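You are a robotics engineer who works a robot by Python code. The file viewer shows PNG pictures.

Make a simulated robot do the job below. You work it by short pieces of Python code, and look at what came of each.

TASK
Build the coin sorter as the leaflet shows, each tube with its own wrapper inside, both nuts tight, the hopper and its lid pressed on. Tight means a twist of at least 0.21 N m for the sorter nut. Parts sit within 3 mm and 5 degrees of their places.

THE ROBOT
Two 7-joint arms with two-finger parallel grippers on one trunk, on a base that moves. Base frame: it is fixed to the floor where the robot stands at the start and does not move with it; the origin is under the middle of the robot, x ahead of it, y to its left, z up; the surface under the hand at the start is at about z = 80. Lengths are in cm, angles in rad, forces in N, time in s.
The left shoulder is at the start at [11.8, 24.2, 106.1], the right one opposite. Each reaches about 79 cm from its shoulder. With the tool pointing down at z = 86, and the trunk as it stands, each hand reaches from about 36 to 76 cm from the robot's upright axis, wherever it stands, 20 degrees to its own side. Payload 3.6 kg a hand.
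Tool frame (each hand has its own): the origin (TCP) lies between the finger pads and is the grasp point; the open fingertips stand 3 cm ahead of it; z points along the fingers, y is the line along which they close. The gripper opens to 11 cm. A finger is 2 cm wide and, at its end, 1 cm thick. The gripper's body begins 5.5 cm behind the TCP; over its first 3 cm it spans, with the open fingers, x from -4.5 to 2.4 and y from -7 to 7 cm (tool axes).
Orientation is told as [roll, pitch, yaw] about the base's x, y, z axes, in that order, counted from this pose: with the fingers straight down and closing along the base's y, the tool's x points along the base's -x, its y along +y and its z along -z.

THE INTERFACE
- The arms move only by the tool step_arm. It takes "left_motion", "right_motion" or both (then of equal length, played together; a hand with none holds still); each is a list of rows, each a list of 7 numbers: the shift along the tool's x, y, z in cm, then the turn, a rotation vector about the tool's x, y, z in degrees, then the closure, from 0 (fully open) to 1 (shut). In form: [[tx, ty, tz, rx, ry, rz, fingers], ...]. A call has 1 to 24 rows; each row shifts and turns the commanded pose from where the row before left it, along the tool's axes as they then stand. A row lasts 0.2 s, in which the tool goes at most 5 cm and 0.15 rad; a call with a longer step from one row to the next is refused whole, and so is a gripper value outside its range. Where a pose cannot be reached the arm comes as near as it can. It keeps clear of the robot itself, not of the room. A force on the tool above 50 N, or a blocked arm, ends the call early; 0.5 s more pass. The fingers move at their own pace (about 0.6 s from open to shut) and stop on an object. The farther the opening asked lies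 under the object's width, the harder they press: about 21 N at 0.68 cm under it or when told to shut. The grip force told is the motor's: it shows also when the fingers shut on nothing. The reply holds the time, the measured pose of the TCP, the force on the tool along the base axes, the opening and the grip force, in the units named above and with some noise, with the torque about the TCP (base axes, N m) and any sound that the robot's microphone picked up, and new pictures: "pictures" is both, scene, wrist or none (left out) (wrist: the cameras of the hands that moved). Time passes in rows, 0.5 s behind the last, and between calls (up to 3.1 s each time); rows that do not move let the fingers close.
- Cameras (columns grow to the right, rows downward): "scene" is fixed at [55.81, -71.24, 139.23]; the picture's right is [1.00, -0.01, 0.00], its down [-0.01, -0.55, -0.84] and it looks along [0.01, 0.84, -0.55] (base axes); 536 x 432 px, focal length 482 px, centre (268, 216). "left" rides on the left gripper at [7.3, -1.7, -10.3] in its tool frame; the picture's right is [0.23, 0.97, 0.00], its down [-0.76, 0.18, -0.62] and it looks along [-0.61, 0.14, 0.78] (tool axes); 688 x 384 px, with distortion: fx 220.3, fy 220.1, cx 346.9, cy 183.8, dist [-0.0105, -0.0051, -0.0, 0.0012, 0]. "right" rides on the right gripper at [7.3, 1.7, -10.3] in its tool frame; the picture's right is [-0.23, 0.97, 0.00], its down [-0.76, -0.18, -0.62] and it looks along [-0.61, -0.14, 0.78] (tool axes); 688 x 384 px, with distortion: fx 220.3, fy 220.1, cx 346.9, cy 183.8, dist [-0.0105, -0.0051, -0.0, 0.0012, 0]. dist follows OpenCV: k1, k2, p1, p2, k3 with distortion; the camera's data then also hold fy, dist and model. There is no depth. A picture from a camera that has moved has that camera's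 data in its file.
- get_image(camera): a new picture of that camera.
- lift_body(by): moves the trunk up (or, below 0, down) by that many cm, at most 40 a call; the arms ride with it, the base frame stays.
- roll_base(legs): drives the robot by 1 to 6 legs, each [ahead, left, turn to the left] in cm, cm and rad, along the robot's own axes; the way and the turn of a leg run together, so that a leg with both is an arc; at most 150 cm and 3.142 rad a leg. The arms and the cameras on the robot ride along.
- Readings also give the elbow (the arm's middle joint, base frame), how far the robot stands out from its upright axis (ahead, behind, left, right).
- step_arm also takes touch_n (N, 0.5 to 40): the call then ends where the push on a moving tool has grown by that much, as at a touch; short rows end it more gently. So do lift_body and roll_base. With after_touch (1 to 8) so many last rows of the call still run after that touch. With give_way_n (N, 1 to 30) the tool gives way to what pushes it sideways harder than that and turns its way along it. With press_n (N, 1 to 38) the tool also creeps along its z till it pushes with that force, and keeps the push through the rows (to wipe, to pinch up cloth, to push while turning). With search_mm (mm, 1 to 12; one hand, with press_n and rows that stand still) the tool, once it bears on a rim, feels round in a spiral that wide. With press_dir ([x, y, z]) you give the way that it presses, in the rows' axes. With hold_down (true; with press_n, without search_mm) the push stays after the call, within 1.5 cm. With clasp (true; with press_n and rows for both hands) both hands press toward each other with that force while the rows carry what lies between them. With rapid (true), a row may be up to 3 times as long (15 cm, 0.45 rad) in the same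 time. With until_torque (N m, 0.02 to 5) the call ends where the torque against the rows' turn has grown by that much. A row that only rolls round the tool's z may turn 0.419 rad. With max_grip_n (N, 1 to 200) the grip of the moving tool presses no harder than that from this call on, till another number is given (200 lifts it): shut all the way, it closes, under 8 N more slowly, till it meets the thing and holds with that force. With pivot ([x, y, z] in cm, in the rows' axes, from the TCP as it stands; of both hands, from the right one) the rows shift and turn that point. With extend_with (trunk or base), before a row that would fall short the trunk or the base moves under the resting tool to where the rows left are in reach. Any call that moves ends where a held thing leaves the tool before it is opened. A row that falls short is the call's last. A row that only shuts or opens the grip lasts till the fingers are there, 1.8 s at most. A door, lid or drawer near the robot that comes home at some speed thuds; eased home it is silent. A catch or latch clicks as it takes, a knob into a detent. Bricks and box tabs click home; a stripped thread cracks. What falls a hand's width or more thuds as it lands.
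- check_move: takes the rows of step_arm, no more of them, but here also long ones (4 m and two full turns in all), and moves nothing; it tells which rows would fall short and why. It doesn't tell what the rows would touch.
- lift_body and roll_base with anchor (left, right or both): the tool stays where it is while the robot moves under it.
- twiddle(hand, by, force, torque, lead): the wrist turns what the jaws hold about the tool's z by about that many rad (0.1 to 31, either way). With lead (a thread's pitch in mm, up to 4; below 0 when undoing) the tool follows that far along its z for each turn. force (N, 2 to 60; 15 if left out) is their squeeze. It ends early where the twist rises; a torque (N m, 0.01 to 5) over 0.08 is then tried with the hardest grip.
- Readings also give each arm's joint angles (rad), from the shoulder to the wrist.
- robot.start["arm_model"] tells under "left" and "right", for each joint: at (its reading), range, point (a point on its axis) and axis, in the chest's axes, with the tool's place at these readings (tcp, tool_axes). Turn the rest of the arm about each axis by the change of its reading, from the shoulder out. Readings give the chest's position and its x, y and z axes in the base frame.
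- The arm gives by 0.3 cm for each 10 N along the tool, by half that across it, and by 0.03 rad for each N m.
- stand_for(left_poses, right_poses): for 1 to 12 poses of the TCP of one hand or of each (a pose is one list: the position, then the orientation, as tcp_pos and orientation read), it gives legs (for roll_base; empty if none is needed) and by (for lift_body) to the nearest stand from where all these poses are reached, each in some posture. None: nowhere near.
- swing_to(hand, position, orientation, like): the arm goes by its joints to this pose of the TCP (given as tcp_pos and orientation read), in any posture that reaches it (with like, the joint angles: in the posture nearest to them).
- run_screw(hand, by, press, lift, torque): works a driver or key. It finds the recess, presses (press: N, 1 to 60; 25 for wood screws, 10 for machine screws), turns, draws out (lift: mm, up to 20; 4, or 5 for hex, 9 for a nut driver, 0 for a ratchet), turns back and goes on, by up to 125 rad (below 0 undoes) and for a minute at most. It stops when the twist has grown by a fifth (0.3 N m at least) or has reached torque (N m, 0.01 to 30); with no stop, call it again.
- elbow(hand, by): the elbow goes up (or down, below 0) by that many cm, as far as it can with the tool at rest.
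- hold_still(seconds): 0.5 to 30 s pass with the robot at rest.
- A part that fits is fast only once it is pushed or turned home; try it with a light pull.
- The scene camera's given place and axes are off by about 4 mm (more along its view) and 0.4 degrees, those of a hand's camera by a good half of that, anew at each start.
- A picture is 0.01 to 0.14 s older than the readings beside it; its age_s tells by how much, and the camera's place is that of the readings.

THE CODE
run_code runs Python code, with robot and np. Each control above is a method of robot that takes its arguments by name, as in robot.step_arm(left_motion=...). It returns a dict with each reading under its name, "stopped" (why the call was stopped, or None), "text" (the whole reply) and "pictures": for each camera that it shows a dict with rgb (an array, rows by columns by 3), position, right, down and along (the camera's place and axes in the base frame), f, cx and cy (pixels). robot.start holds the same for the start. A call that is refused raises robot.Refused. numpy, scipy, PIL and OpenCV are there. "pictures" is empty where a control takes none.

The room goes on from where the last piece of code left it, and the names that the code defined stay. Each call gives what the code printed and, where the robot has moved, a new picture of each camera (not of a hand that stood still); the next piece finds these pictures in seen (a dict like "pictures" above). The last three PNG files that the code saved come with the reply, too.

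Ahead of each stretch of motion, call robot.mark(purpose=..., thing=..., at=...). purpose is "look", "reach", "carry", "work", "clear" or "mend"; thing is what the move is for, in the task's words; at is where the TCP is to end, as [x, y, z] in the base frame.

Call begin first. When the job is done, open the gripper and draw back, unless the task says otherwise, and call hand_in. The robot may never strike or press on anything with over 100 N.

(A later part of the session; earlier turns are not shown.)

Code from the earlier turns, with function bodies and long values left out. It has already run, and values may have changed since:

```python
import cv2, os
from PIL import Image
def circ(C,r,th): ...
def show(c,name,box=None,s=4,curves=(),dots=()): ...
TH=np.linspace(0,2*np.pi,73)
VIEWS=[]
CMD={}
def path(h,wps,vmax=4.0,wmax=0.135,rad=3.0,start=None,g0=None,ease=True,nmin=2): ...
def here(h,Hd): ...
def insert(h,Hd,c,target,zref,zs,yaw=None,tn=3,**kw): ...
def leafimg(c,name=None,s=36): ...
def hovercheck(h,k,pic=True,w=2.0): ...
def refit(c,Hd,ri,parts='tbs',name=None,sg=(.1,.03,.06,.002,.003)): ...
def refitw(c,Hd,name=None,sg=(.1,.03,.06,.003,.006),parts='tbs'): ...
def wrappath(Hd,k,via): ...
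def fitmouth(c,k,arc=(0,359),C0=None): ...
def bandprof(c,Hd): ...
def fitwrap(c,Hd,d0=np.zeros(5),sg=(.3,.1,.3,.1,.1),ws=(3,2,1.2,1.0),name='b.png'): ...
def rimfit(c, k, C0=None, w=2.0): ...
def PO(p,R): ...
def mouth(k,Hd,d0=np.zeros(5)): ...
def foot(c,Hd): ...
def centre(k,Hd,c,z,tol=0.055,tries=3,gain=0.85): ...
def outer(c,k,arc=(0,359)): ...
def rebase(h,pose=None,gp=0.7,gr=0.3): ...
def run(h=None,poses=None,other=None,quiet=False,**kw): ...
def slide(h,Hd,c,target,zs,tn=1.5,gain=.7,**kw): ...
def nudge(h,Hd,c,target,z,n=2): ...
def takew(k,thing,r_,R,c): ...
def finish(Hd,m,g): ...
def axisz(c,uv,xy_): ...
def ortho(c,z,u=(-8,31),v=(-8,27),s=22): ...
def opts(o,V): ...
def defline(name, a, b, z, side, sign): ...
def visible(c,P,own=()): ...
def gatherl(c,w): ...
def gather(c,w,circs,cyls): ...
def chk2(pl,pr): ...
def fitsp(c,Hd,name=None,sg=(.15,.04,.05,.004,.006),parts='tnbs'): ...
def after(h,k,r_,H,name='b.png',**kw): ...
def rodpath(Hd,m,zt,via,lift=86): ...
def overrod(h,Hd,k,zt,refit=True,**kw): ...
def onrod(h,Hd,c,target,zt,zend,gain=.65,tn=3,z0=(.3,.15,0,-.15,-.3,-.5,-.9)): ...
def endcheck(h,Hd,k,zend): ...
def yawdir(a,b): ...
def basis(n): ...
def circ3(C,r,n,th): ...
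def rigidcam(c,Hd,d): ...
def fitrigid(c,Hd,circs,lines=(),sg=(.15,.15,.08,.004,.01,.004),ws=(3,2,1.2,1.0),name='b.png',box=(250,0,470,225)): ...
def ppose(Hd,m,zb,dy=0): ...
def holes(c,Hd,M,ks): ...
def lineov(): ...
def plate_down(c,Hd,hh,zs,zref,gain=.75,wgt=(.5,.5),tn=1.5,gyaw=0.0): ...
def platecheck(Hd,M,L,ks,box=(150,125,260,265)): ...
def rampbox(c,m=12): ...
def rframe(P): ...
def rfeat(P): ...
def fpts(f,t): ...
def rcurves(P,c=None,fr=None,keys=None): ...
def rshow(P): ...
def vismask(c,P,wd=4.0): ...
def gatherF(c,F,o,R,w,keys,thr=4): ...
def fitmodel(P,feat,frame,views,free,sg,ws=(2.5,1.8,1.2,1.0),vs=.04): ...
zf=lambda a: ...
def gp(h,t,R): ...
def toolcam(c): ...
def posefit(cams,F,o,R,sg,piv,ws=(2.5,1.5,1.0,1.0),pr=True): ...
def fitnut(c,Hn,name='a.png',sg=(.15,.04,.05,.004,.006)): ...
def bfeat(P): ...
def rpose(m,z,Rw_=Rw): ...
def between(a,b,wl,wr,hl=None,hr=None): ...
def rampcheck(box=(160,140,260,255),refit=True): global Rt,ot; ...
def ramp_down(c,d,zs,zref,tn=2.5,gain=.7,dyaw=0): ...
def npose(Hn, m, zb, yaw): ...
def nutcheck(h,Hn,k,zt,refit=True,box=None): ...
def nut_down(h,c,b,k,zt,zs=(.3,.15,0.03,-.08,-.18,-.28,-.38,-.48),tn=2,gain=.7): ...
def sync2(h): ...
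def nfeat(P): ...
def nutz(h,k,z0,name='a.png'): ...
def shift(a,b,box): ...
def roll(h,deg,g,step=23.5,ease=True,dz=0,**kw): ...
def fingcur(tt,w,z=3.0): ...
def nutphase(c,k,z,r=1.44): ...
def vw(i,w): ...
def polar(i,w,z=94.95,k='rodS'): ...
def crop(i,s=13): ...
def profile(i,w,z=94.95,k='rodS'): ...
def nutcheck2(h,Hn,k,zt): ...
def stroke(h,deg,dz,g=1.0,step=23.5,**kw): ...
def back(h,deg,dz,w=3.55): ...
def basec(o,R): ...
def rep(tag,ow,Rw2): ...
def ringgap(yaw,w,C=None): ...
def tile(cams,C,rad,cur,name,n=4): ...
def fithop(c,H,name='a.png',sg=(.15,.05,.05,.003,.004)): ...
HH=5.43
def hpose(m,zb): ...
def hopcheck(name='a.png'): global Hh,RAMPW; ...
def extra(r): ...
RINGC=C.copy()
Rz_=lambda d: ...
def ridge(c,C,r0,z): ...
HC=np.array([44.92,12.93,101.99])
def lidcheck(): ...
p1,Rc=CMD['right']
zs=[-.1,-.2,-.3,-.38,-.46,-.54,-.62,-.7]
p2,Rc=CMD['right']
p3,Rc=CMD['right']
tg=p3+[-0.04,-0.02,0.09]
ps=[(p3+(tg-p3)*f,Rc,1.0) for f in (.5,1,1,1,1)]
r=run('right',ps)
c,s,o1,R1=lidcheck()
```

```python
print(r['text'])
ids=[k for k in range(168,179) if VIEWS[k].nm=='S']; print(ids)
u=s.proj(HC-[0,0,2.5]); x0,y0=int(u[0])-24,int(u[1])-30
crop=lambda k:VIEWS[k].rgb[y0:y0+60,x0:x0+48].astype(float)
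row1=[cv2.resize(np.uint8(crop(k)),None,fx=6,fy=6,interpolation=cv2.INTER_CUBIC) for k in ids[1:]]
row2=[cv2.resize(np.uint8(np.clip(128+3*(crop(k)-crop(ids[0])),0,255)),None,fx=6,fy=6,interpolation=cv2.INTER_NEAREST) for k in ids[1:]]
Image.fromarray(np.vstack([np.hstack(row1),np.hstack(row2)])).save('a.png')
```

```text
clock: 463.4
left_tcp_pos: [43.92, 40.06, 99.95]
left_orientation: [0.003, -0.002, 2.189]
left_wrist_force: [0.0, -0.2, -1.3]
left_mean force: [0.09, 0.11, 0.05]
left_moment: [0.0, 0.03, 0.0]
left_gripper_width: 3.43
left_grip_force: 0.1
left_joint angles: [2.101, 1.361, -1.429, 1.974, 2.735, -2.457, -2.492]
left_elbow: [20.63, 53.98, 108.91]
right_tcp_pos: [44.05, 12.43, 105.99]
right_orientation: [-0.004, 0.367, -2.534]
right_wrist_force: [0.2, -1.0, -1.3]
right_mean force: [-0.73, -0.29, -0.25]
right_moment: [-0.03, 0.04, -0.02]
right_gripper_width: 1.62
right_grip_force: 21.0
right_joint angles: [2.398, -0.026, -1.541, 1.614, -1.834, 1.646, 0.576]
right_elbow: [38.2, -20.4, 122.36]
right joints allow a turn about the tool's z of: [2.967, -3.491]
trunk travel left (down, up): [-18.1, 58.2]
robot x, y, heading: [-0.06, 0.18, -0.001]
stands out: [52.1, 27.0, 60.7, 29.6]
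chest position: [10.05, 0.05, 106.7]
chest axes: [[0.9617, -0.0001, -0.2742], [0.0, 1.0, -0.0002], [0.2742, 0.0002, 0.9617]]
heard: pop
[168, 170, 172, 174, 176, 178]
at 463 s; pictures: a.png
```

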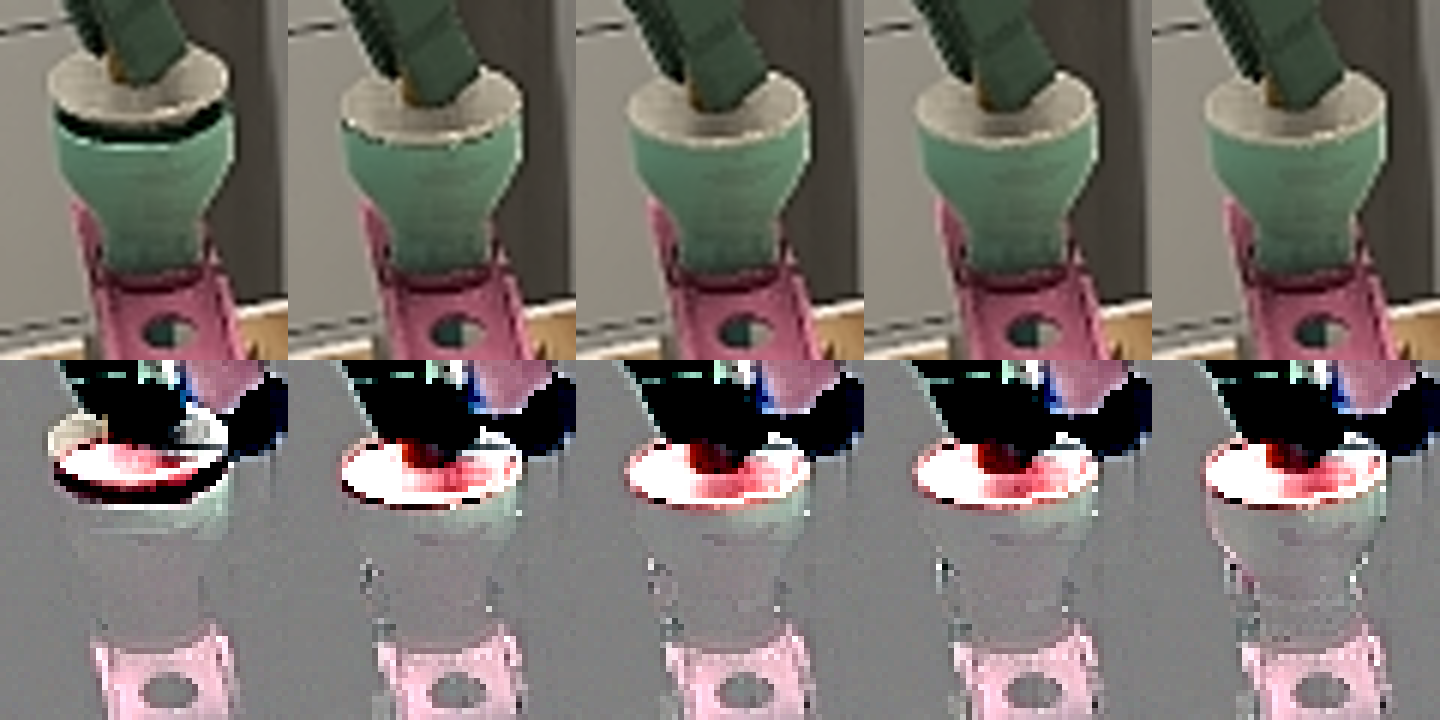

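```python
p4,Rc=CMD['right']
tg=p4+[-0.05,-0.005,1.5]
ps=[(p4+(tg-p4)*f,Rc,1.0) for f in (.15,.4,.7,.9,1)]
robot.mark(purpose='mend',thing='hopper',at=tg.tolist())
r=run('right',ps,touch_n=5); extra(r)
c,s,o1,R1=lidcheck()
up=R1[:,2]; top=o1-.18*up; b=top-HH*up
cur=[circ(o1,2.8,TH),circ(b,1.6,TH),(circ([RINGC[0],RINGC[1],97.16],1.95,TH),(255,255,0)),(circ([RINGC[0],RINGC[1],97.16],1.8,TH),(255,255,0))]
u=s.proj(HC-[0,0,2]); bx=(u[0]-24,u[1]-30,u[0]+24,u[1]+30)
Image.fromarray(np.hstack([show(s,None,bx,14,cur),show(s,None,bx,14)])).save('b.png'); print('foot',b,b-RINGC)
```

```text
right t 464.8 pos [ 44.13  12.52 107.51] err [ 0.11  0.11 -0.12] rot err [ 0.2  -0.02  0.01] F [-0.2, -0.4, 0.0] M [-0.05, 0.03, 0.01] w 1.62 g 21.4  
[]
loc R 179 d [ 0.09  0.04 -0.05] sd [0.034 0.037 0.037] {'mm_end': (33, 0.19), 'rm_far': (40, 0.24), 'rm_end': (40, 0.17), 'b00': (40, 0.28), 'b01': (40, 0.12), 'b02': (40, 0.03), 'b03': (38, 0.09), 'b10': (32, 0.34), 'b11': (40, 0.13), 'b12': (40, 0.06), 'b13': (40, 0.17)}
seen-cmd [ 0.128  0.011 -0.067] [ 0.187 -0.027 -0.015]
d [-0.039 -0.003 -0.019] [-0. -0. -0.] sd [0.011 0.014 0.041] [0.11 0.11 0.06] [('disc', 22, 0.13)]
lid [ 44.91   12.998 103.728] lid-rim [-0.01   0.068  1.738] tilt [-0.031 -0.187] tool [-0.488 -0.026  3.919]
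d [-0.02  -0.099 -0.006] [ 0.02 -0.02 -0.17] sd [0.013 0.011 0.027] [0.17 0.11 0.09] [('h1', 37, 0.26), ('h2', 39, 0.22), ('h3', 17, 0.06), ('rail_on', 22, 0.28), ('rail_of', 23, 0.26), ('rail_in', 24, 0.14), ('rail_if', 30, 0.18)]
ramp shift [0.064 0.054 0.002]
foot [44.913 13.016 98.118] [0.019 0.019 1.715]
at 465 s; pictures: scene, right, a.png, b.png
```

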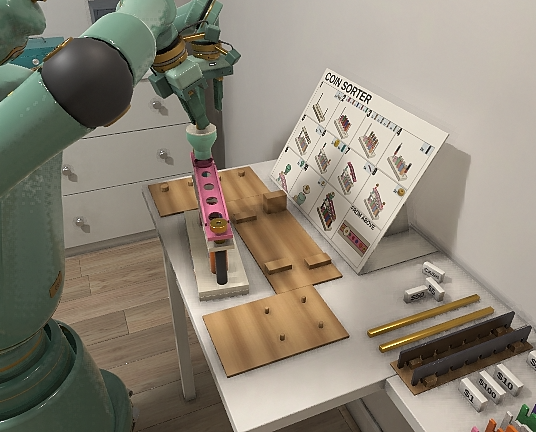

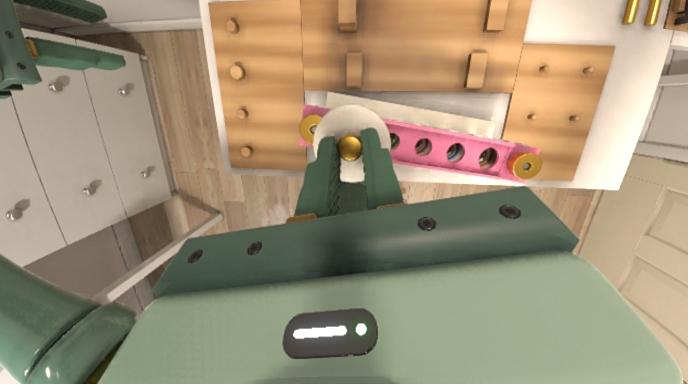

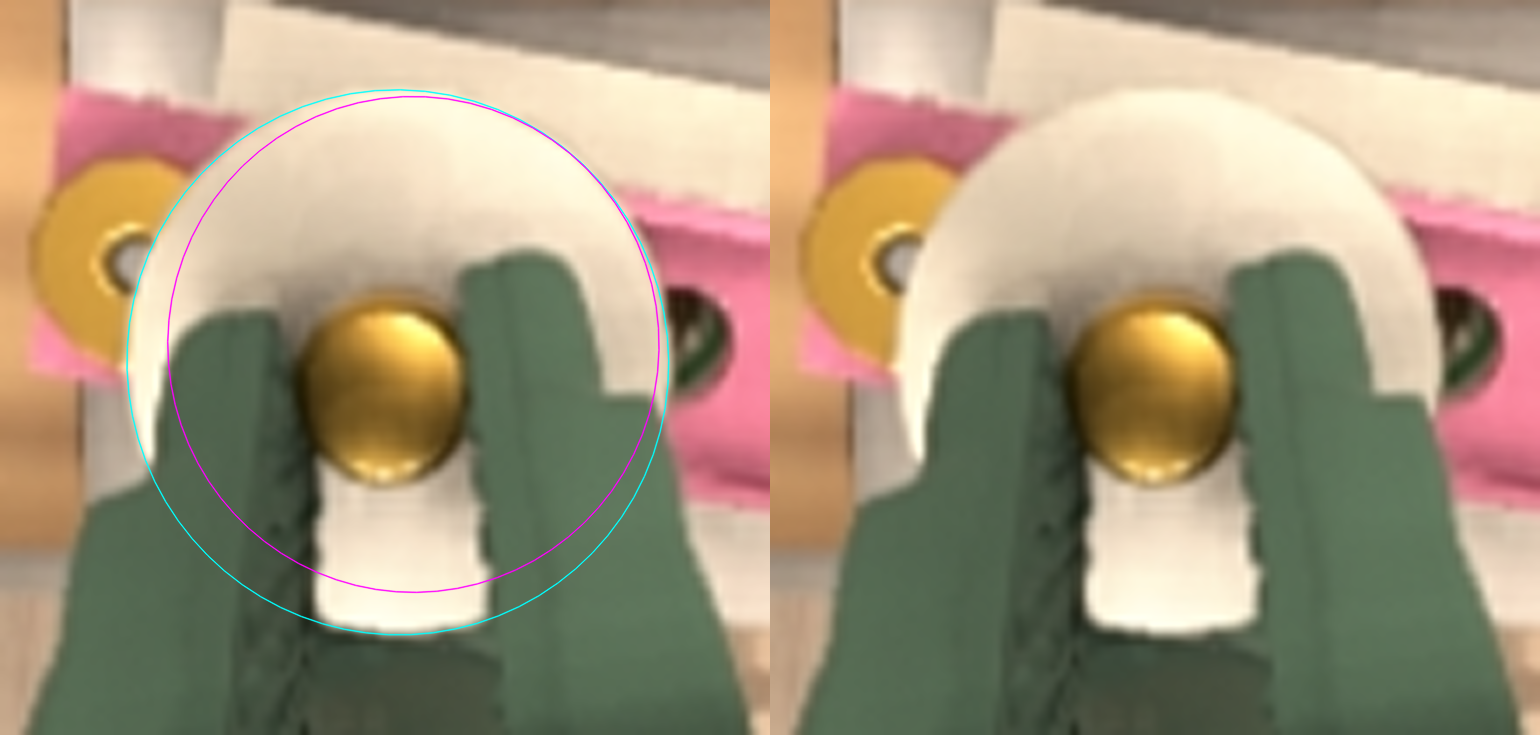

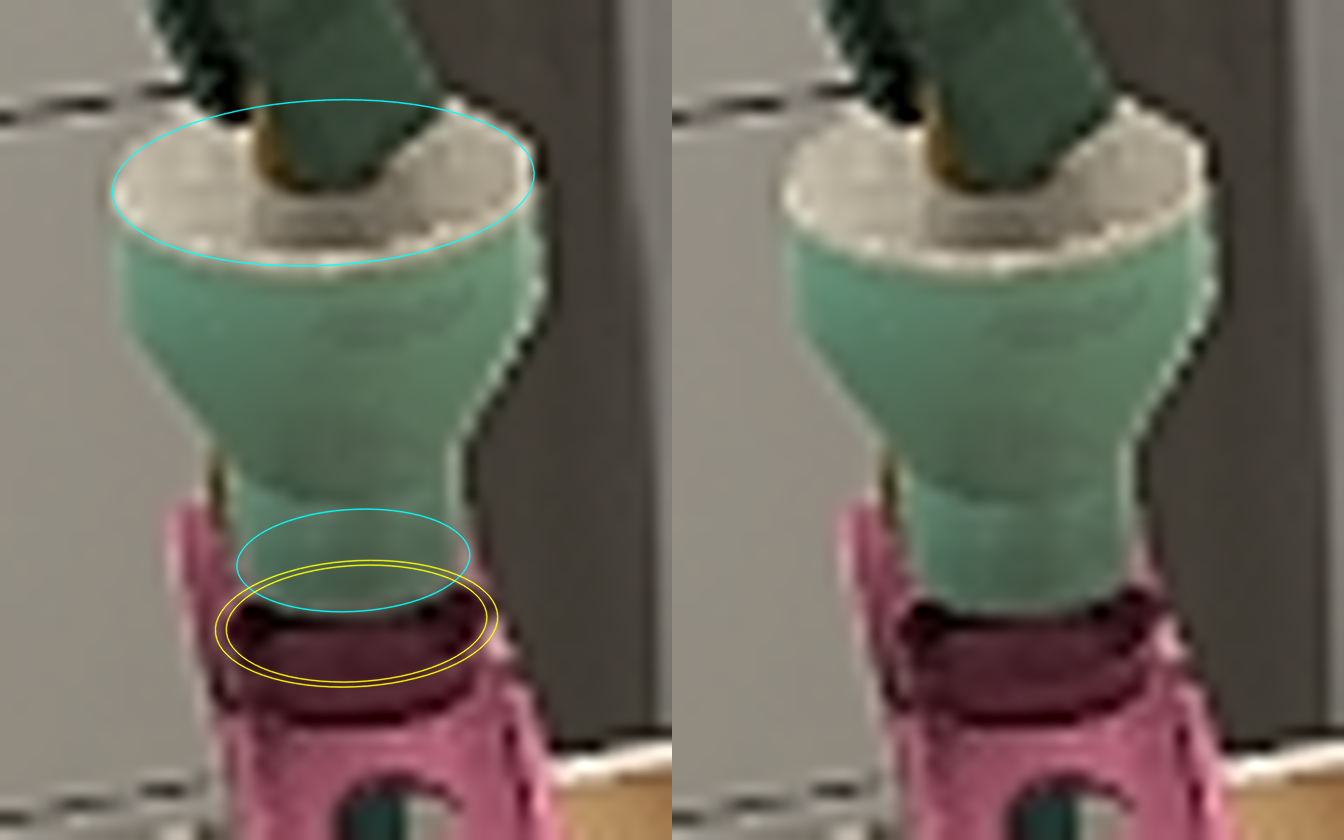

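```python
p5,Rc=CMD['right']; cor=np.array([-0.045,-0.04,0])
zs=[-.25,-.55,-.85,-1.1,-1.3,-1.42,-1.52,-1.6,-1.68,-1.76,-1.84,-1.92]
ps=[(p5+cor*min(1,(i+1)/2)+[0,0,z],Rc,1.0) for i,z in enumerate(zs)]
robot.mark(purpose='mend',thing='hopper',at=(p5+cor+[0,0,-1.55]).tolist())
r=run('right',ps,touch_n=4); extra(r); print(CMD['right'][0]-p5)
c,s,o1,R1=lidcheck()
def hopdiff(s,ref=176):
    u=s.proj(HC-[0,0,2.5]); x0,y0=int(u[0])-24,int(u[1])-30
    cr=lambda v:v.rgb[y0:y0+60,x0:x0+48].astype(float)
    Image.fromarray(np.hstack([cv2.resize(np.uint8(cr(VIEWS[ref])),None,fx=10,fy=10,interpolation=cv2.INTER_CUBIC),cv2.resize(np.uint8(cr(s)),None,fx=10,fy=10,interpolation=cv2.INTER_CUBIC),cv2.resize(np.uint8(np.clip(128+3*(cr(s)-cr(VIEWS[ref])),0,255)),None,fx=10,fy=10,interpolation=cv2.INTER_NEAREST)])).save('b.png')
hopdiff(s)
```

```text
right t 467.5 pos [ 44.14  12.37 105.98] err [ 0.16 -0.    0.  ] rot err [ 0.09 -0.17 -0.06] F [-0.1, -0.9, -1.5] M [-0.03, -0.07, 0.01] w 1.62 g 21.3 STOP stopped in row 11 (right hand): the force on the tool changed by as much as was asked; the commanded pose now lies on the row's line, as far along as the tool got
[]
[-0.045 -0.04  -1.648]
loc R 181 d [-0.02  0.07  0.  ] sd [0.032 0.036 0.037] {'mm_end': (28, 0.14), 'rm_far': (40, 0.09), 'rm_end': (40, 0.12), 'b00': (40, 0.05), 'b01': (40, 0.11), 'b02': (40, 0.2), 'b03': (38, 0.13), 'b10': (40, 0.35), 'b11': (40, 0.3), 'b12': (40, 0.21), 'b13': (40, 0.19)}
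seen-cmd [ 0.089 -0.001  0.024] [ 0.114 -0.154 -0.056]
d [-0.035  0.004 -0.021] [-0.   -0.01 -0.  ] sd [0.012 0.015 0.043] [0.11 0.11 0.06] [('disc', 22, 0.19)]
lid [ 44.835  12.948 102.169] lid-rim [-0.085  0.018  0.179] tilt [-0.159 -0.114] tool [-0.484 -0.032  3.923]
d [ 0.    -0.088 -0.014] [ 0.03 -0.04 -0.18] sd [0.013 0.011 0.027] [0.17 0.11 0.08] [('h1', 39, 0.25), ('h2', 40, 0.2), ('h3', 19, 0.16), ('rail_on', 22, 0.31), ('rail_of', 21, 0.18), ('rail_in', 23, 0.15), ('rail_if', 30, 0.15)]
ramp shift [ 0.05   0.071 -0.004]
at 468 s; pictures: scene, right, a.png, b.png
```

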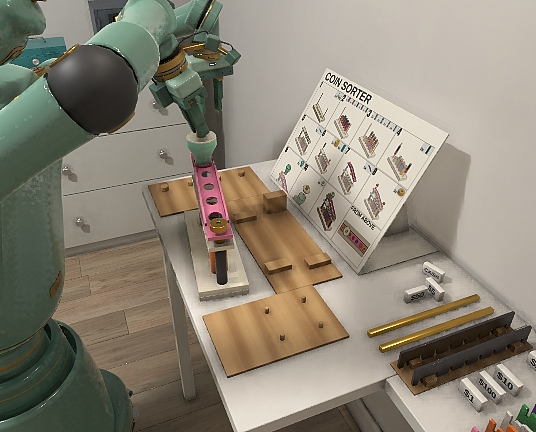

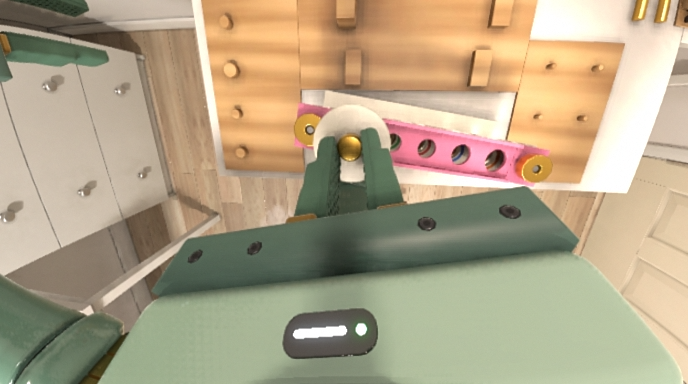

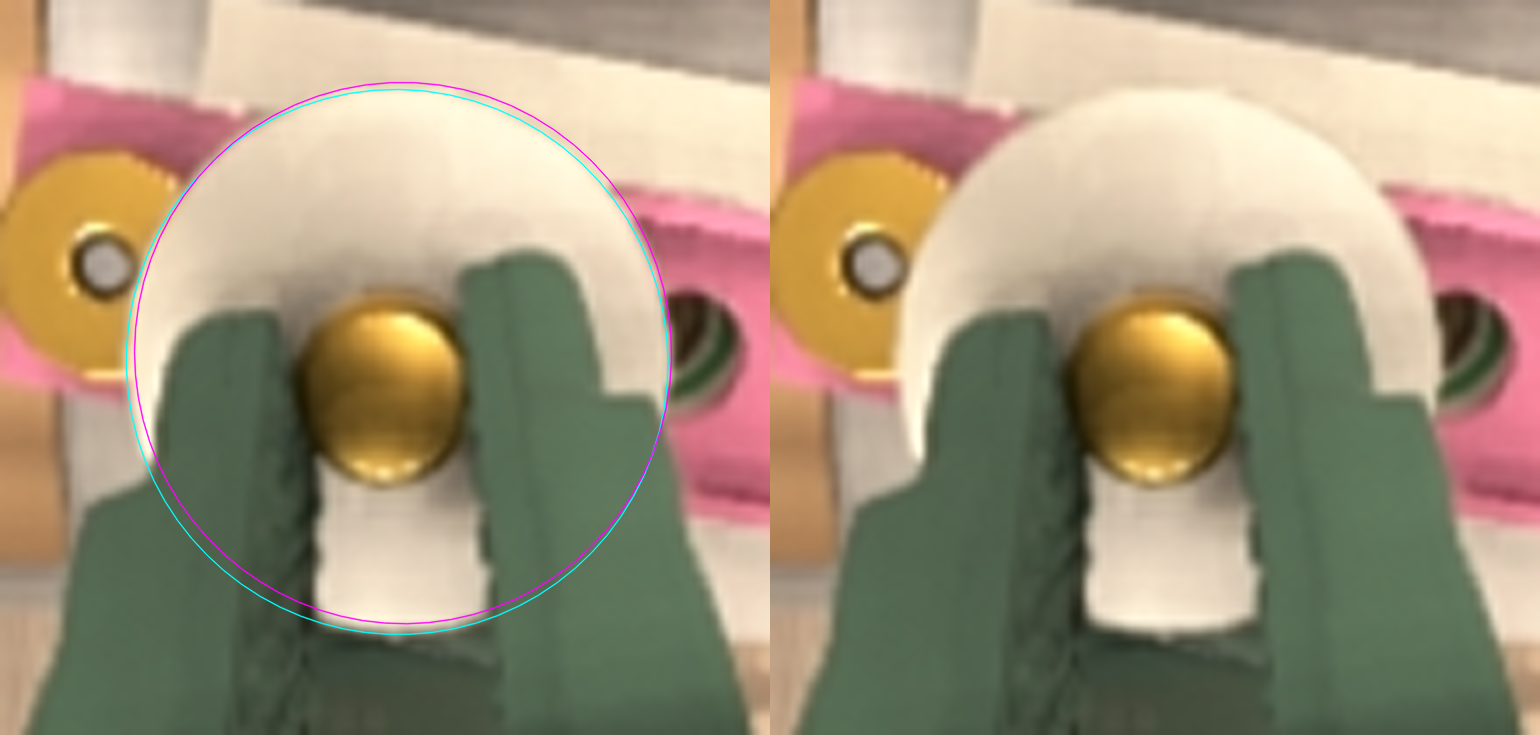

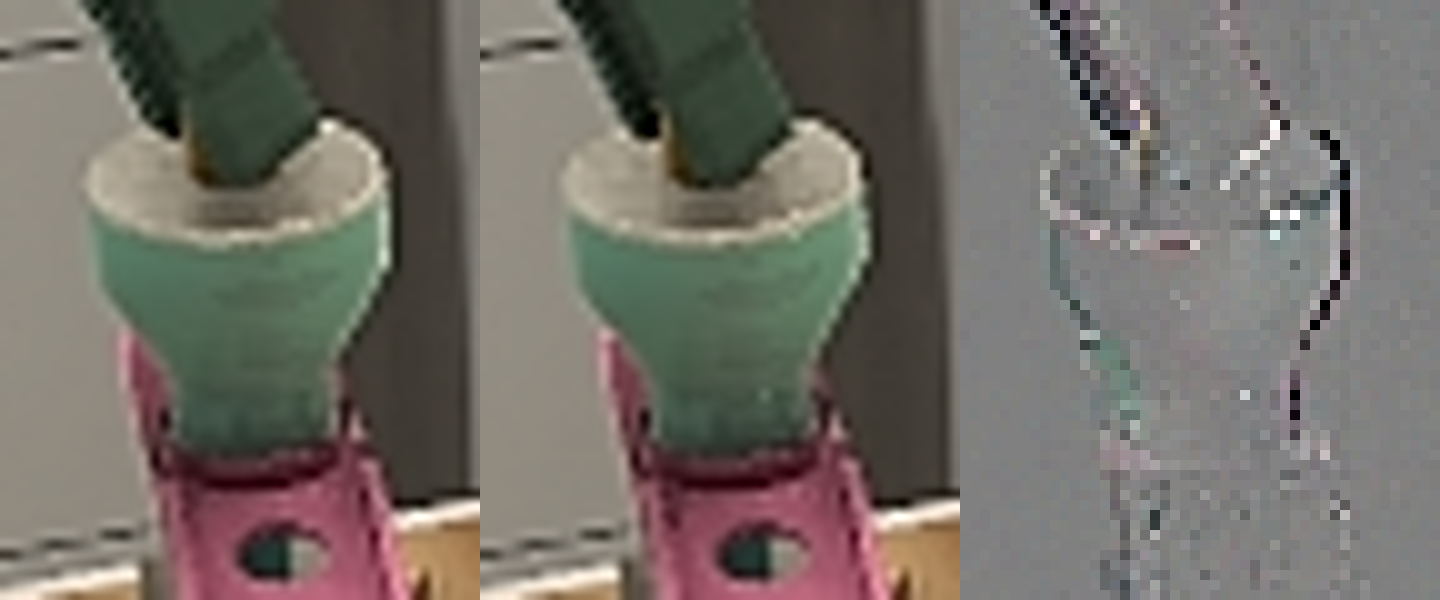

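```python
p6,Rc=CMD['right']
zs=[-.1,-.2,-.3,-.38,-.46,-.52]
ps=[(p6+np.array([0.02,0.0,0])*min(1,-z/.2)+[0,0,z],Rc,1.0) for z in zs]; ps+=[ps[-1]]*4
robot.mark(purpose='work',thing='hopper',at=p6.tolist())
r=run('right',ps); extra(r); print(r.get('right_mean force'))
c,s,o1,R1=lidcheck(); hopdiff(s)
```

```text
right t 469.6 pos [ 44.11  12.36 105.97] err [ 0.12 -0.01  0.51] rot err [ 0.28 -0.23  0.01] F [1.7, -0.1, 12.2] M [-0.01, -0.16, -0.06] w 1.62 g 21.3  
[]
[1.83, -0.48, 12.4]
loc R 183 d [ 0.    0.06 -0.02] sd [0.032 0.037 0.036] {'mm_end': (29, 0.18), 'rm_far': (40, 0.1), 'rm_end': (40, 0.09), 'b00': (40, 0.27), 'b01': (40, 0.11), 'b02': (40, 0.16), 'b03': (39, 0.11), 'b10': (40, 0.6), 'b11': (40, 0.18), 'b12': (40, 0.3), 'b13': (40, 0.16)}
seen-cmd [ 0.072 -0.032  0.549] [ 0.287 -0.221 -0.025]
d [-0.038  0.002 -0.024] [-0.   -0.01 -0.  ] sd [0.012 0.015 0.044] [0.11 0.11 0.06] [('disc', 22, 0.19)]
lid [ 44.841  12.925 102.174] lid-rim [-0.079 -0.005  0.184] tilt [-0.226 -0.288] tool [-0.488 -0.03   3.924]
d [-0.022 -0.092 -0.014] [ 0.02 -0.05 -0.17] sd [0.013 0.011 0.027] [0.17 0.11 0.09] [('h1', 39, 0.27), ('h2', 40, 0.19), ('h3', 19, 0.15), ('rail_on', 22, 0.36), ('rail_of', 25, 0.26), ('rail_in', 23, 0.11), ('rail_if', 30, 0.2)]
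ramp shift [ 0.058  0.05  -0.005]
at 470 s; pictures: scene, a.png, b.png
```

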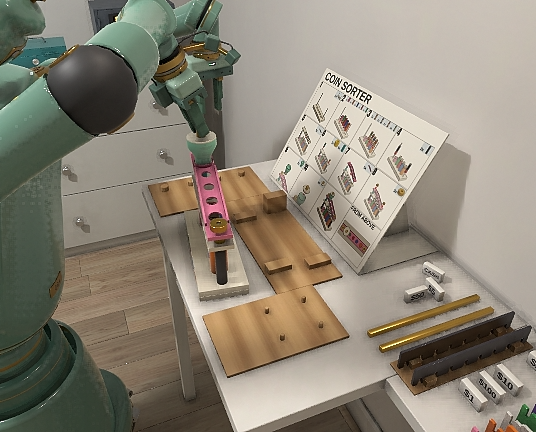

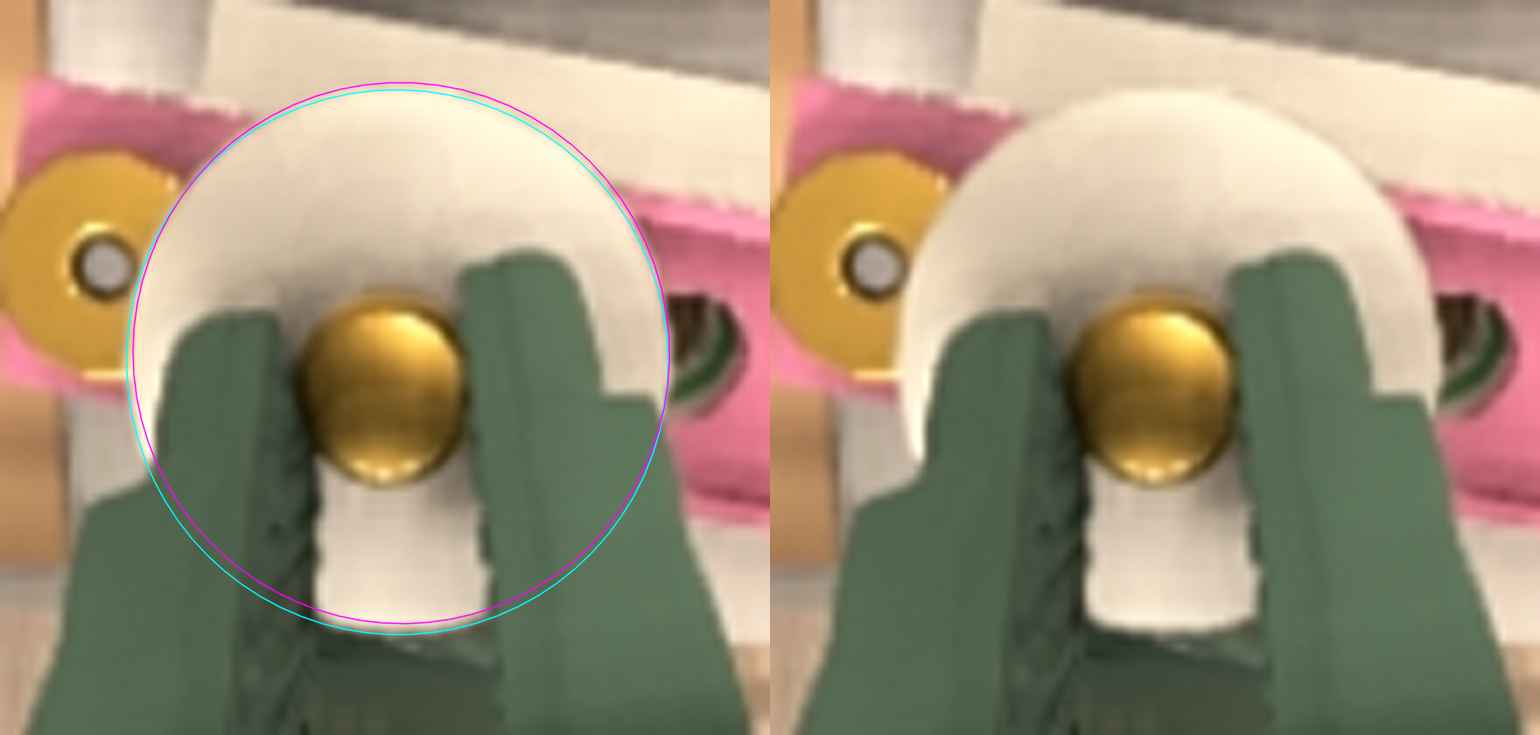

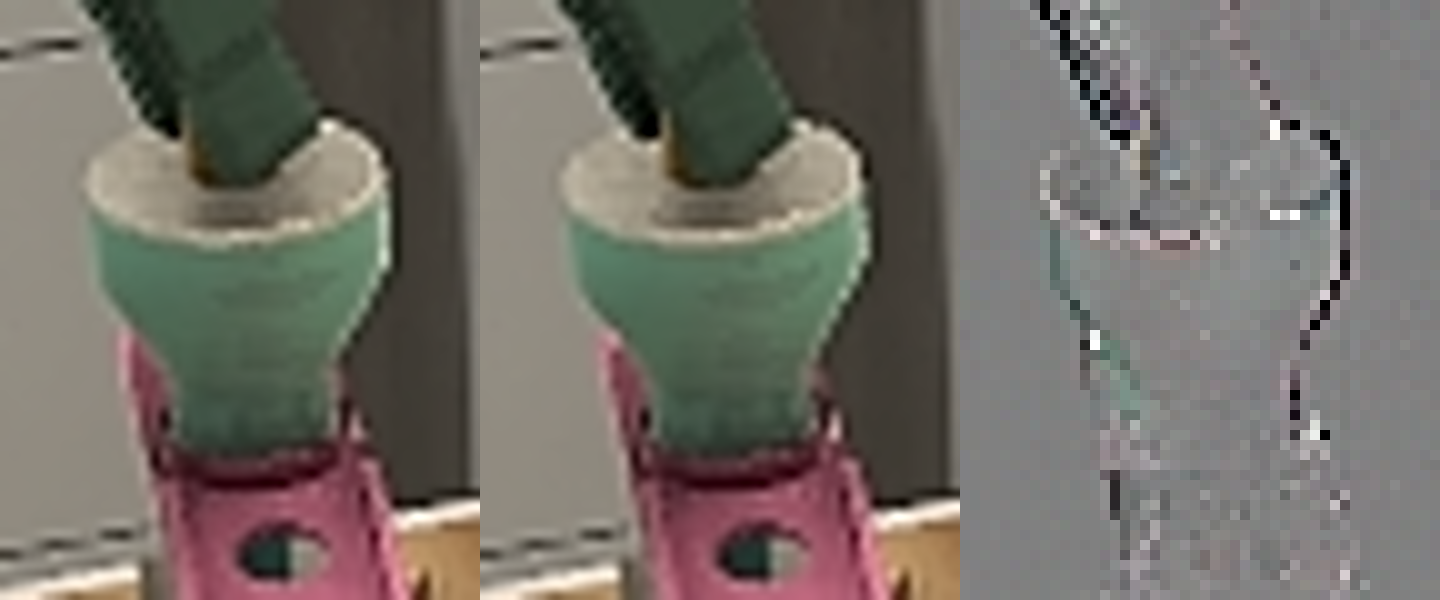

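```python
print(robot.get_image(camera='scene')['text'])
p7,Rc=CMD['right']
tg=p7+[0.0,0.0,0.66]
ps=[(p7+(tg-p7)*f,Rc,1.0) for f in (.3,.6,.8,.9,1,1,1,1,1)]
robot.mark(purpose='work',thing='hopper',at=tg.tolist())
r=run('right',ps); extra(r); print(r.get('right_mean force'))
c,s,o1,R1=lidcheck(); hopdiff(s,184)
```

```text
taken
right t 472.1 pos [ 44.06  12.43 106.08] err [ 0.07  0.06 -0.04] rot err [0.14 0.06 0.12] F [0.3, 0.2, 1.2] M [0.07, -0.15, 0.0] w 1.62 g 21.8  
[]
[0.17, 0.51, -0.04]
loc R 185 d [ 0.12  0.09 -0.02] sd [0.032 0.036 0.036] {'mm_end': (27, 0.16), 'rm_far': (40, 0.15), 'rm_end': (40, 0.09), 'b00': (40, 0.16), 'b01': (40, 0.11), 'b02': (40, 0.02), 'b03': (39, 0.13), 'b10': (40, 0.23), 'b11': (40, 0.24), 'b12': (40, 0.27), 'b13': (40, 0.12)}
seen-cmd [ 0.043 -0.088 -0.001] [0.106 0.065 0.026]
d [-0.014  0.009 -0.023] [-0.   -0.01 -0.  ] sd [0.013 0.017 0.043] [0.11 0.11 0.06] [('disc', 22, 0.28)]
lid [ 44.812  12.873 102.28 ] lid-rim [-0.108 -0.057  0.29 ] tilt [ 0.06  -0.107] tool [-0.464 -0.032  3.932]
d [-0.011 -0.082 -0.009] [ 0.03 -0.03 -0.13] sd [0.013 0.011 0.027] [0.17 0.11 0.09] [('h1', 38, 0.25), ('h2', 40, 0.19), ('h3', 18, 0.19), ('rail_on', 22, 0.34), ('rail_of', 25, 0.23), ('rail_in', 23, 0.16), ('rail_if', 30, 0.14)]
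ramp shift [ 0.044  0.058 -0.001]
at 472 s; pictures: scene, a.png, b.png
```

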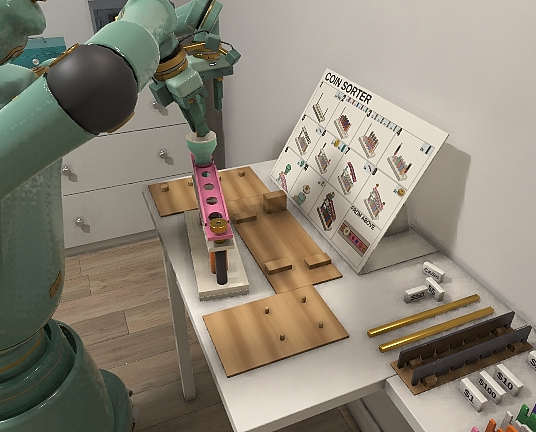

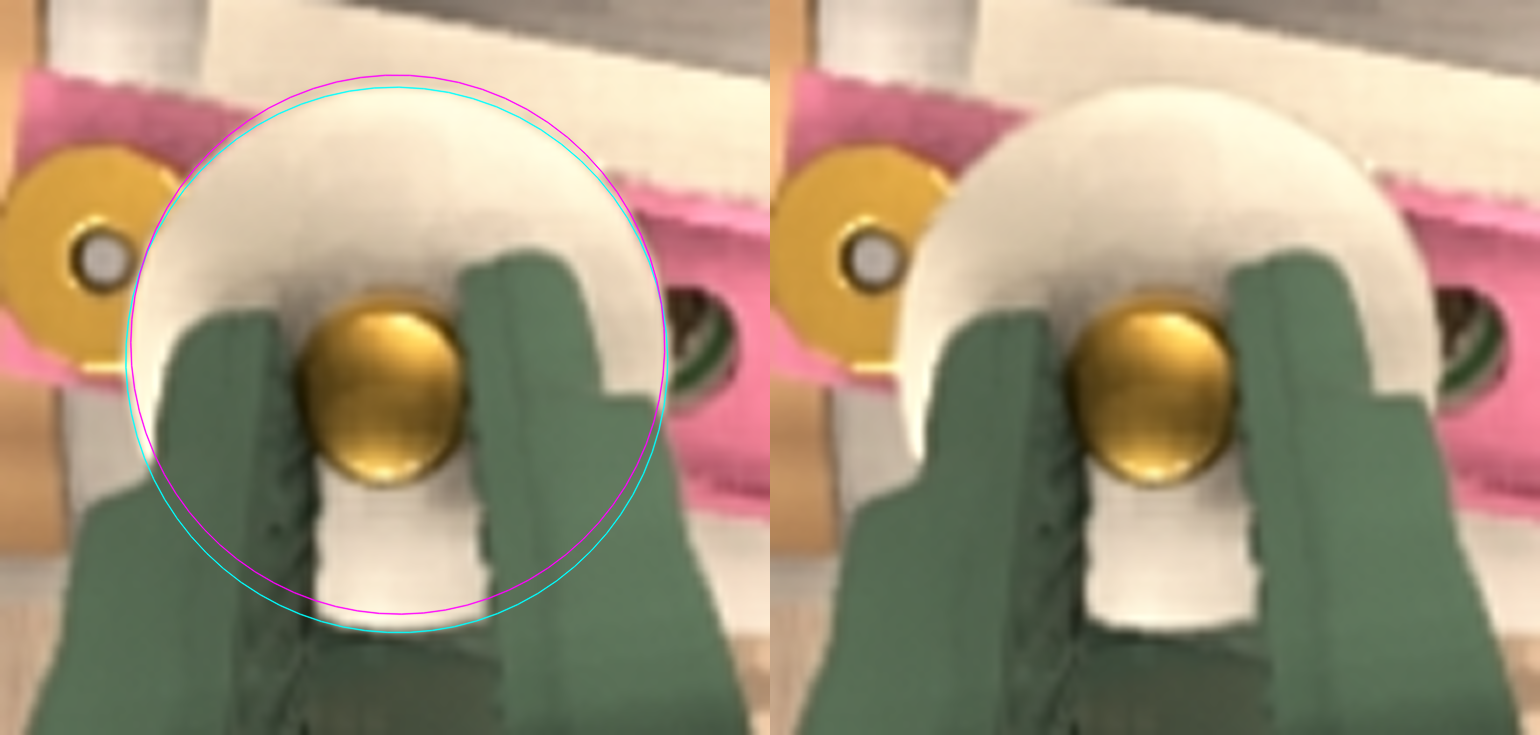

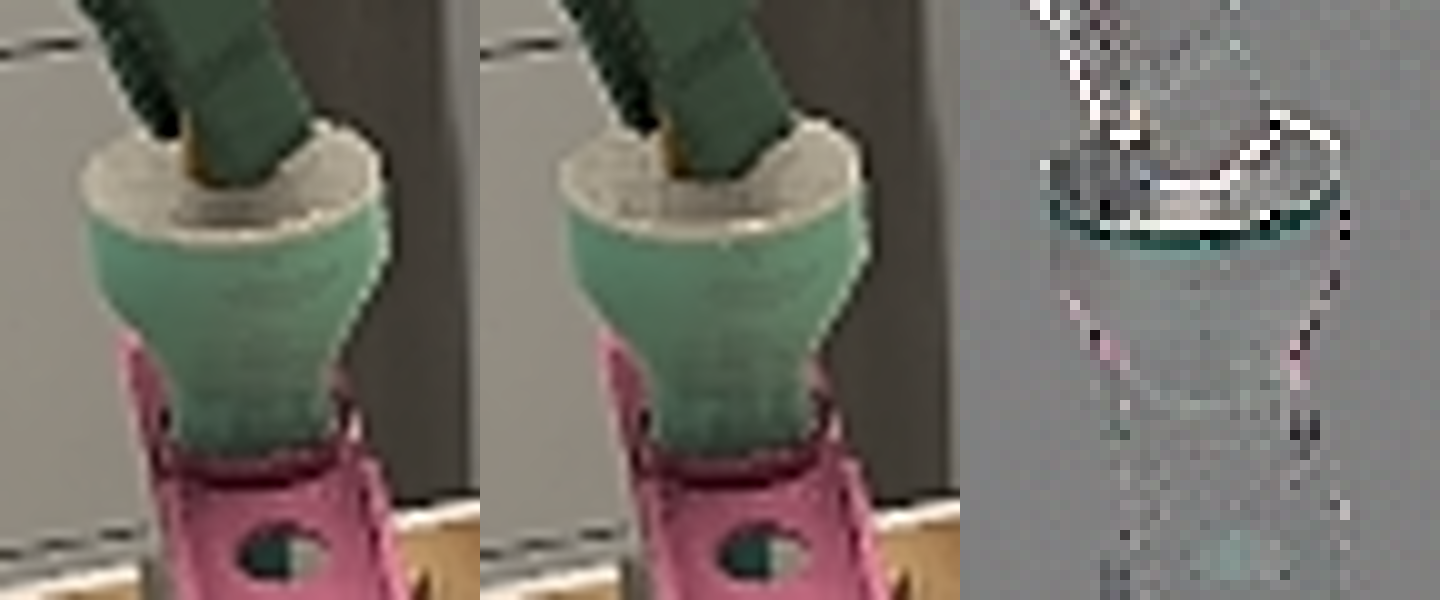

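```python
p8,Rc=CMD['right']; cor=np.array([0.04,0.06,0])
robot.mark(purpose='mend',thing='hopper',at=(p8+cor+[0,0,1.0]).tolist())
ps=path('right',[(p8+[0,0,1.0],Rc),(p8+cor+[0,0,4.0],Rc)],vmax=1.2,rad=.5)
ps+=[ps[-1]]+path('right',[(p8+cor+[0,0,0.95],Rc)],vmax=1.2,start=ps[-1][:2])
r=run('right',ps); extra(r)
c,s,o1,R1=lidcheck()
up=R1[:,2]; top=o1-.18*up; b=top-HH*up
cur=[circ(o1,2.8,TH),circ(b,1.6,TH),(circ([RINGC[0],RINGC[1],97.16],1.95,TH),(255,255,0)),(circ([RINGC[0],RINGC[1],97.16],1.8,TH),(255,255,0))]
Image.fromarray(np.hstack([show(s,None,bx,14,cur),show(s,None,bx,14)])).save('b.png'); print('foot',b,b-RINGC)
```

```text
right t 474.5 pos [ 43.98  12.43 107.05] err [-0.05 -0.01 -0.02] rot err [-0.04  0.25  0.02] F [0.0, 0.0, -0.4] M [0.01, 0.02, 0.0] w 1.62 g 20.8  
[]
loc R 187 d [ 0.08 -0.04 -0.02] sd [0.033 0.037 0.036] {'mm_end': (29, 0.12), 'rm_far': (40, 0.11), 'rm_end': (40, 0.11), 'b00': (40, 0.22), 'b01': (40, 0.12), 'b02': (40, 0.09), 'b03': (37, 0.07), 'b10': (38, 0.47), 'b11': (40, 0.08), 'b12': (40, 0.21), 'b13': (40, 0.17)}
seen-cmd [ 0.019 -0.068 -0.026] [-0.048  0.234  0.008]
d [-0.018 -0.002 -0.02 ] [-0.   -0.01 -0.  ] sd [0.014 0.016 0.045] [0.11 0.11 0.06] [('disc', 22, 0.33)]
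lid [ 44.816  12.932 103.204] lid-rim [-0.104  0.002  1.214] tilt [0.23  0.047] tool [-0.469 -0.023  3.927]
d [-0.007 -0.101 -0.004] [ 0.04 -0.02 -0.27] sd [0.013 0.011 0.027] [0.17 0.11 0.09] [('h1', 37, 0.3), ('h2', 40, 0.19), ('h3', 18, 0.07), ('rail_on', 22, 0.24), ('rail_of', 25, 0.19), ('rail_in', 24, 0.1), ('rail_if', 30, 0.14)]
ramp shift [0.068 0.067 0.004]
foot [44.794 12.927 97.594] [-0.1   -0.07   1.192]
at 475 s; pictures: scene, right, a.png, b.png
```

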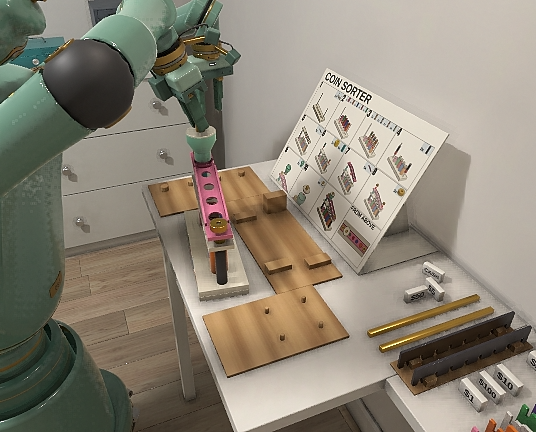

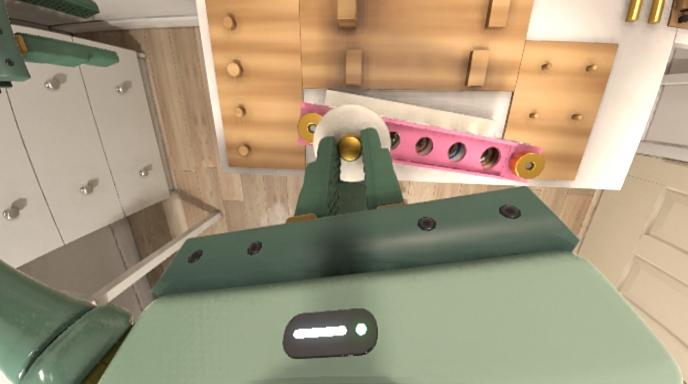

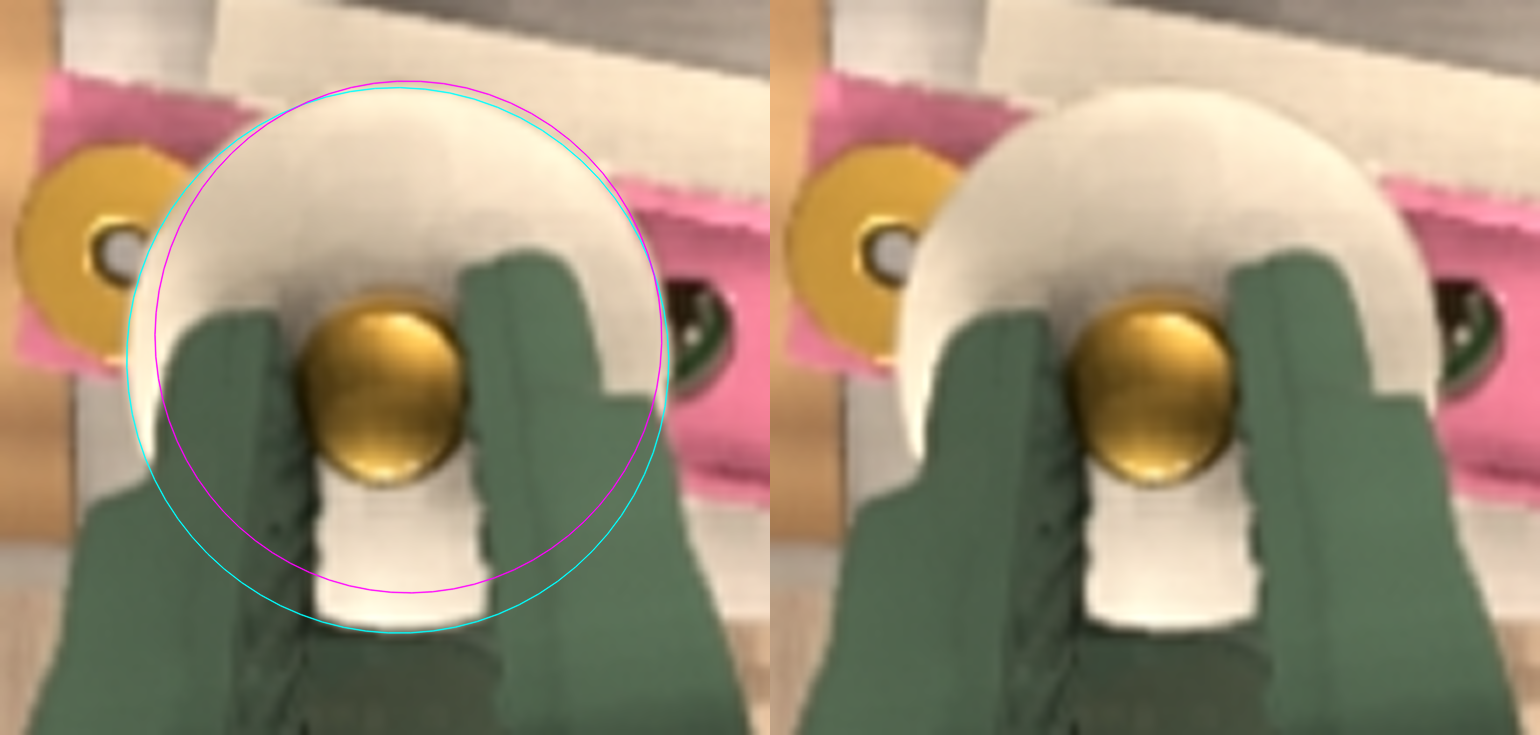

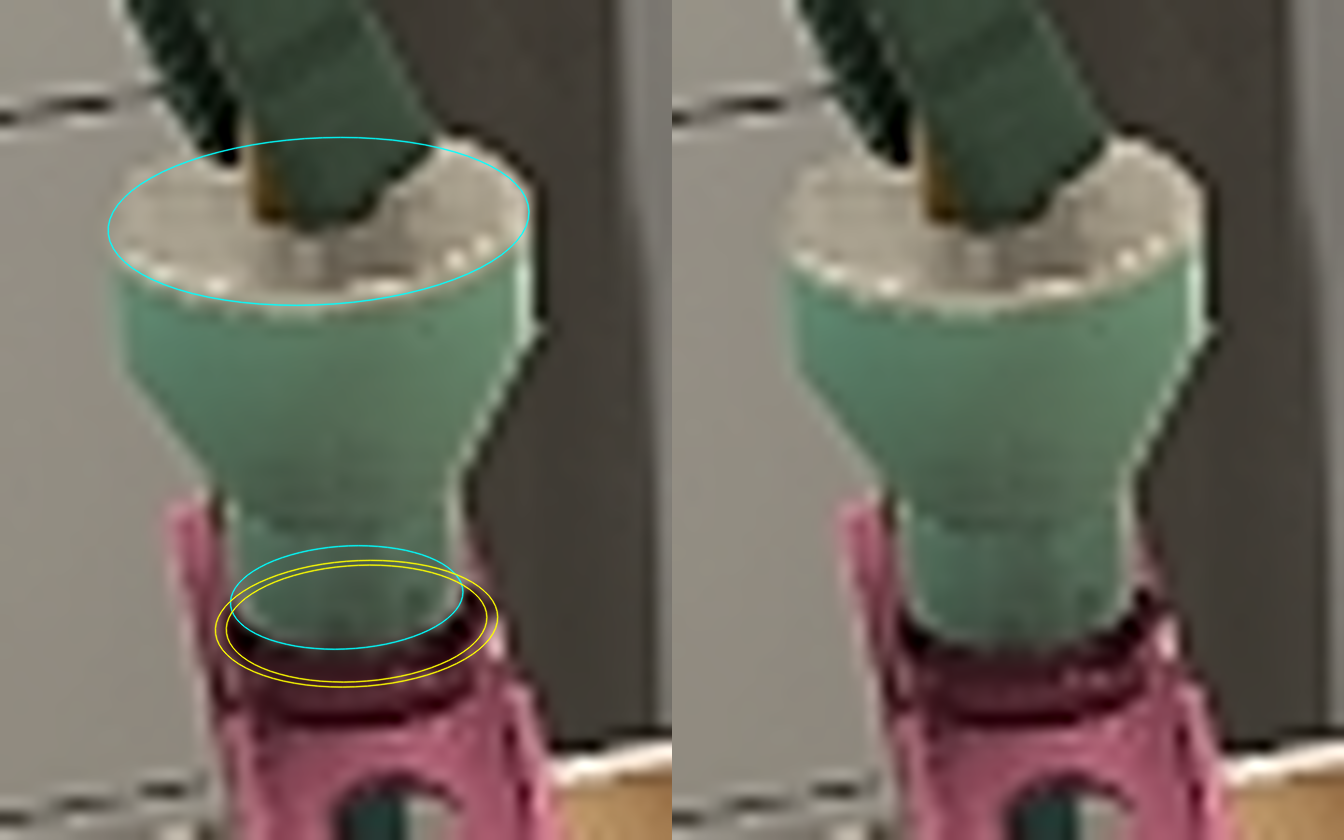

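```python
p9,Rc=CMD['right']; cor=np.array([0.05,0.02,0])
zs=[-.25,-.55,-.85,-1.05,-1.2,-1.35,-1.48,-1.58,-1.65]
ps=[(p9+cor*min(1,(i+1)/2)+[0,0,z],Rc,1.0) for i,z in enumerate(zs)]; ps+=[ps[-1]]*4
robot.mark(purpose='mend',thing='hopper',at=(p9+cor+[0,0,-1.03]).tolist())
r=run('right',ps,touch_n=18); extra(r); print(r.get('right_mean force'))
c,s,o1,R1=lidcheck(); hopdiff(s)
```

```text
right t 477.3 pos [ 44.11  12.36 106.  ] err [ 0.02 -0.09  0.58] rot err [ 0.38 -0.41  0.02] F [2.4, -0.6, 15.3] M [0.03, -0.13, 0.01] w 1.62 g 21.0  
[]
[2.2, -0.27, 14.85]
loc R 189 d [0.01 0.06 0.05] sd [0.032 0.035 0.035] {'mm_end': (29, 0.14), 'rm_far': (40, 0.18), 'rm_end': (40, 0.11), 'b00': (40, 0.1), 'b01': (40, 0.09), 'b02': (40, 0.21), 'b03': (40, 0.16), 'b10': (40, 0.09), 'b11': (40, 0.13), 'b12': (40, 0.03), 'b13': (40, 0.27)}
seen-cmd [-0.049 -0.128  0.557] [ 0.385 -0.375 -0.005]
d [-0.037 -0.003 -0.027] [-0.   -0.01 -0.  ] sd [0.012 0.015 0.044] [0.11 0.11 0.06] [('disc', 22, 0.29)]
lid [ 44.823  12.913 102.143] lid-rim [-0.097 -0.017  0.153] tilt [-0.38  -0.385] tool [-0.489 -0.026  3.927]
d [-0.014 -0.081 -0.014] [ 0.03 -0.06 -0.23] sd [0.013 0.011 0.027] [0.17 0.11 0.09] [('h1', 38, 0.21), ('h2', 40, 0.17), ('h3', 19, 0.08), ('rail_on', 22, 0.35), ('rail_of', 24, 0.2), ('rail_in', 23, 0.13), ('rail_if', 30, 0.17)]
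ramp shift [ 0.048  0.056 -0.004]
at 477 s; pictures: scene, right, a.png, b.png
```

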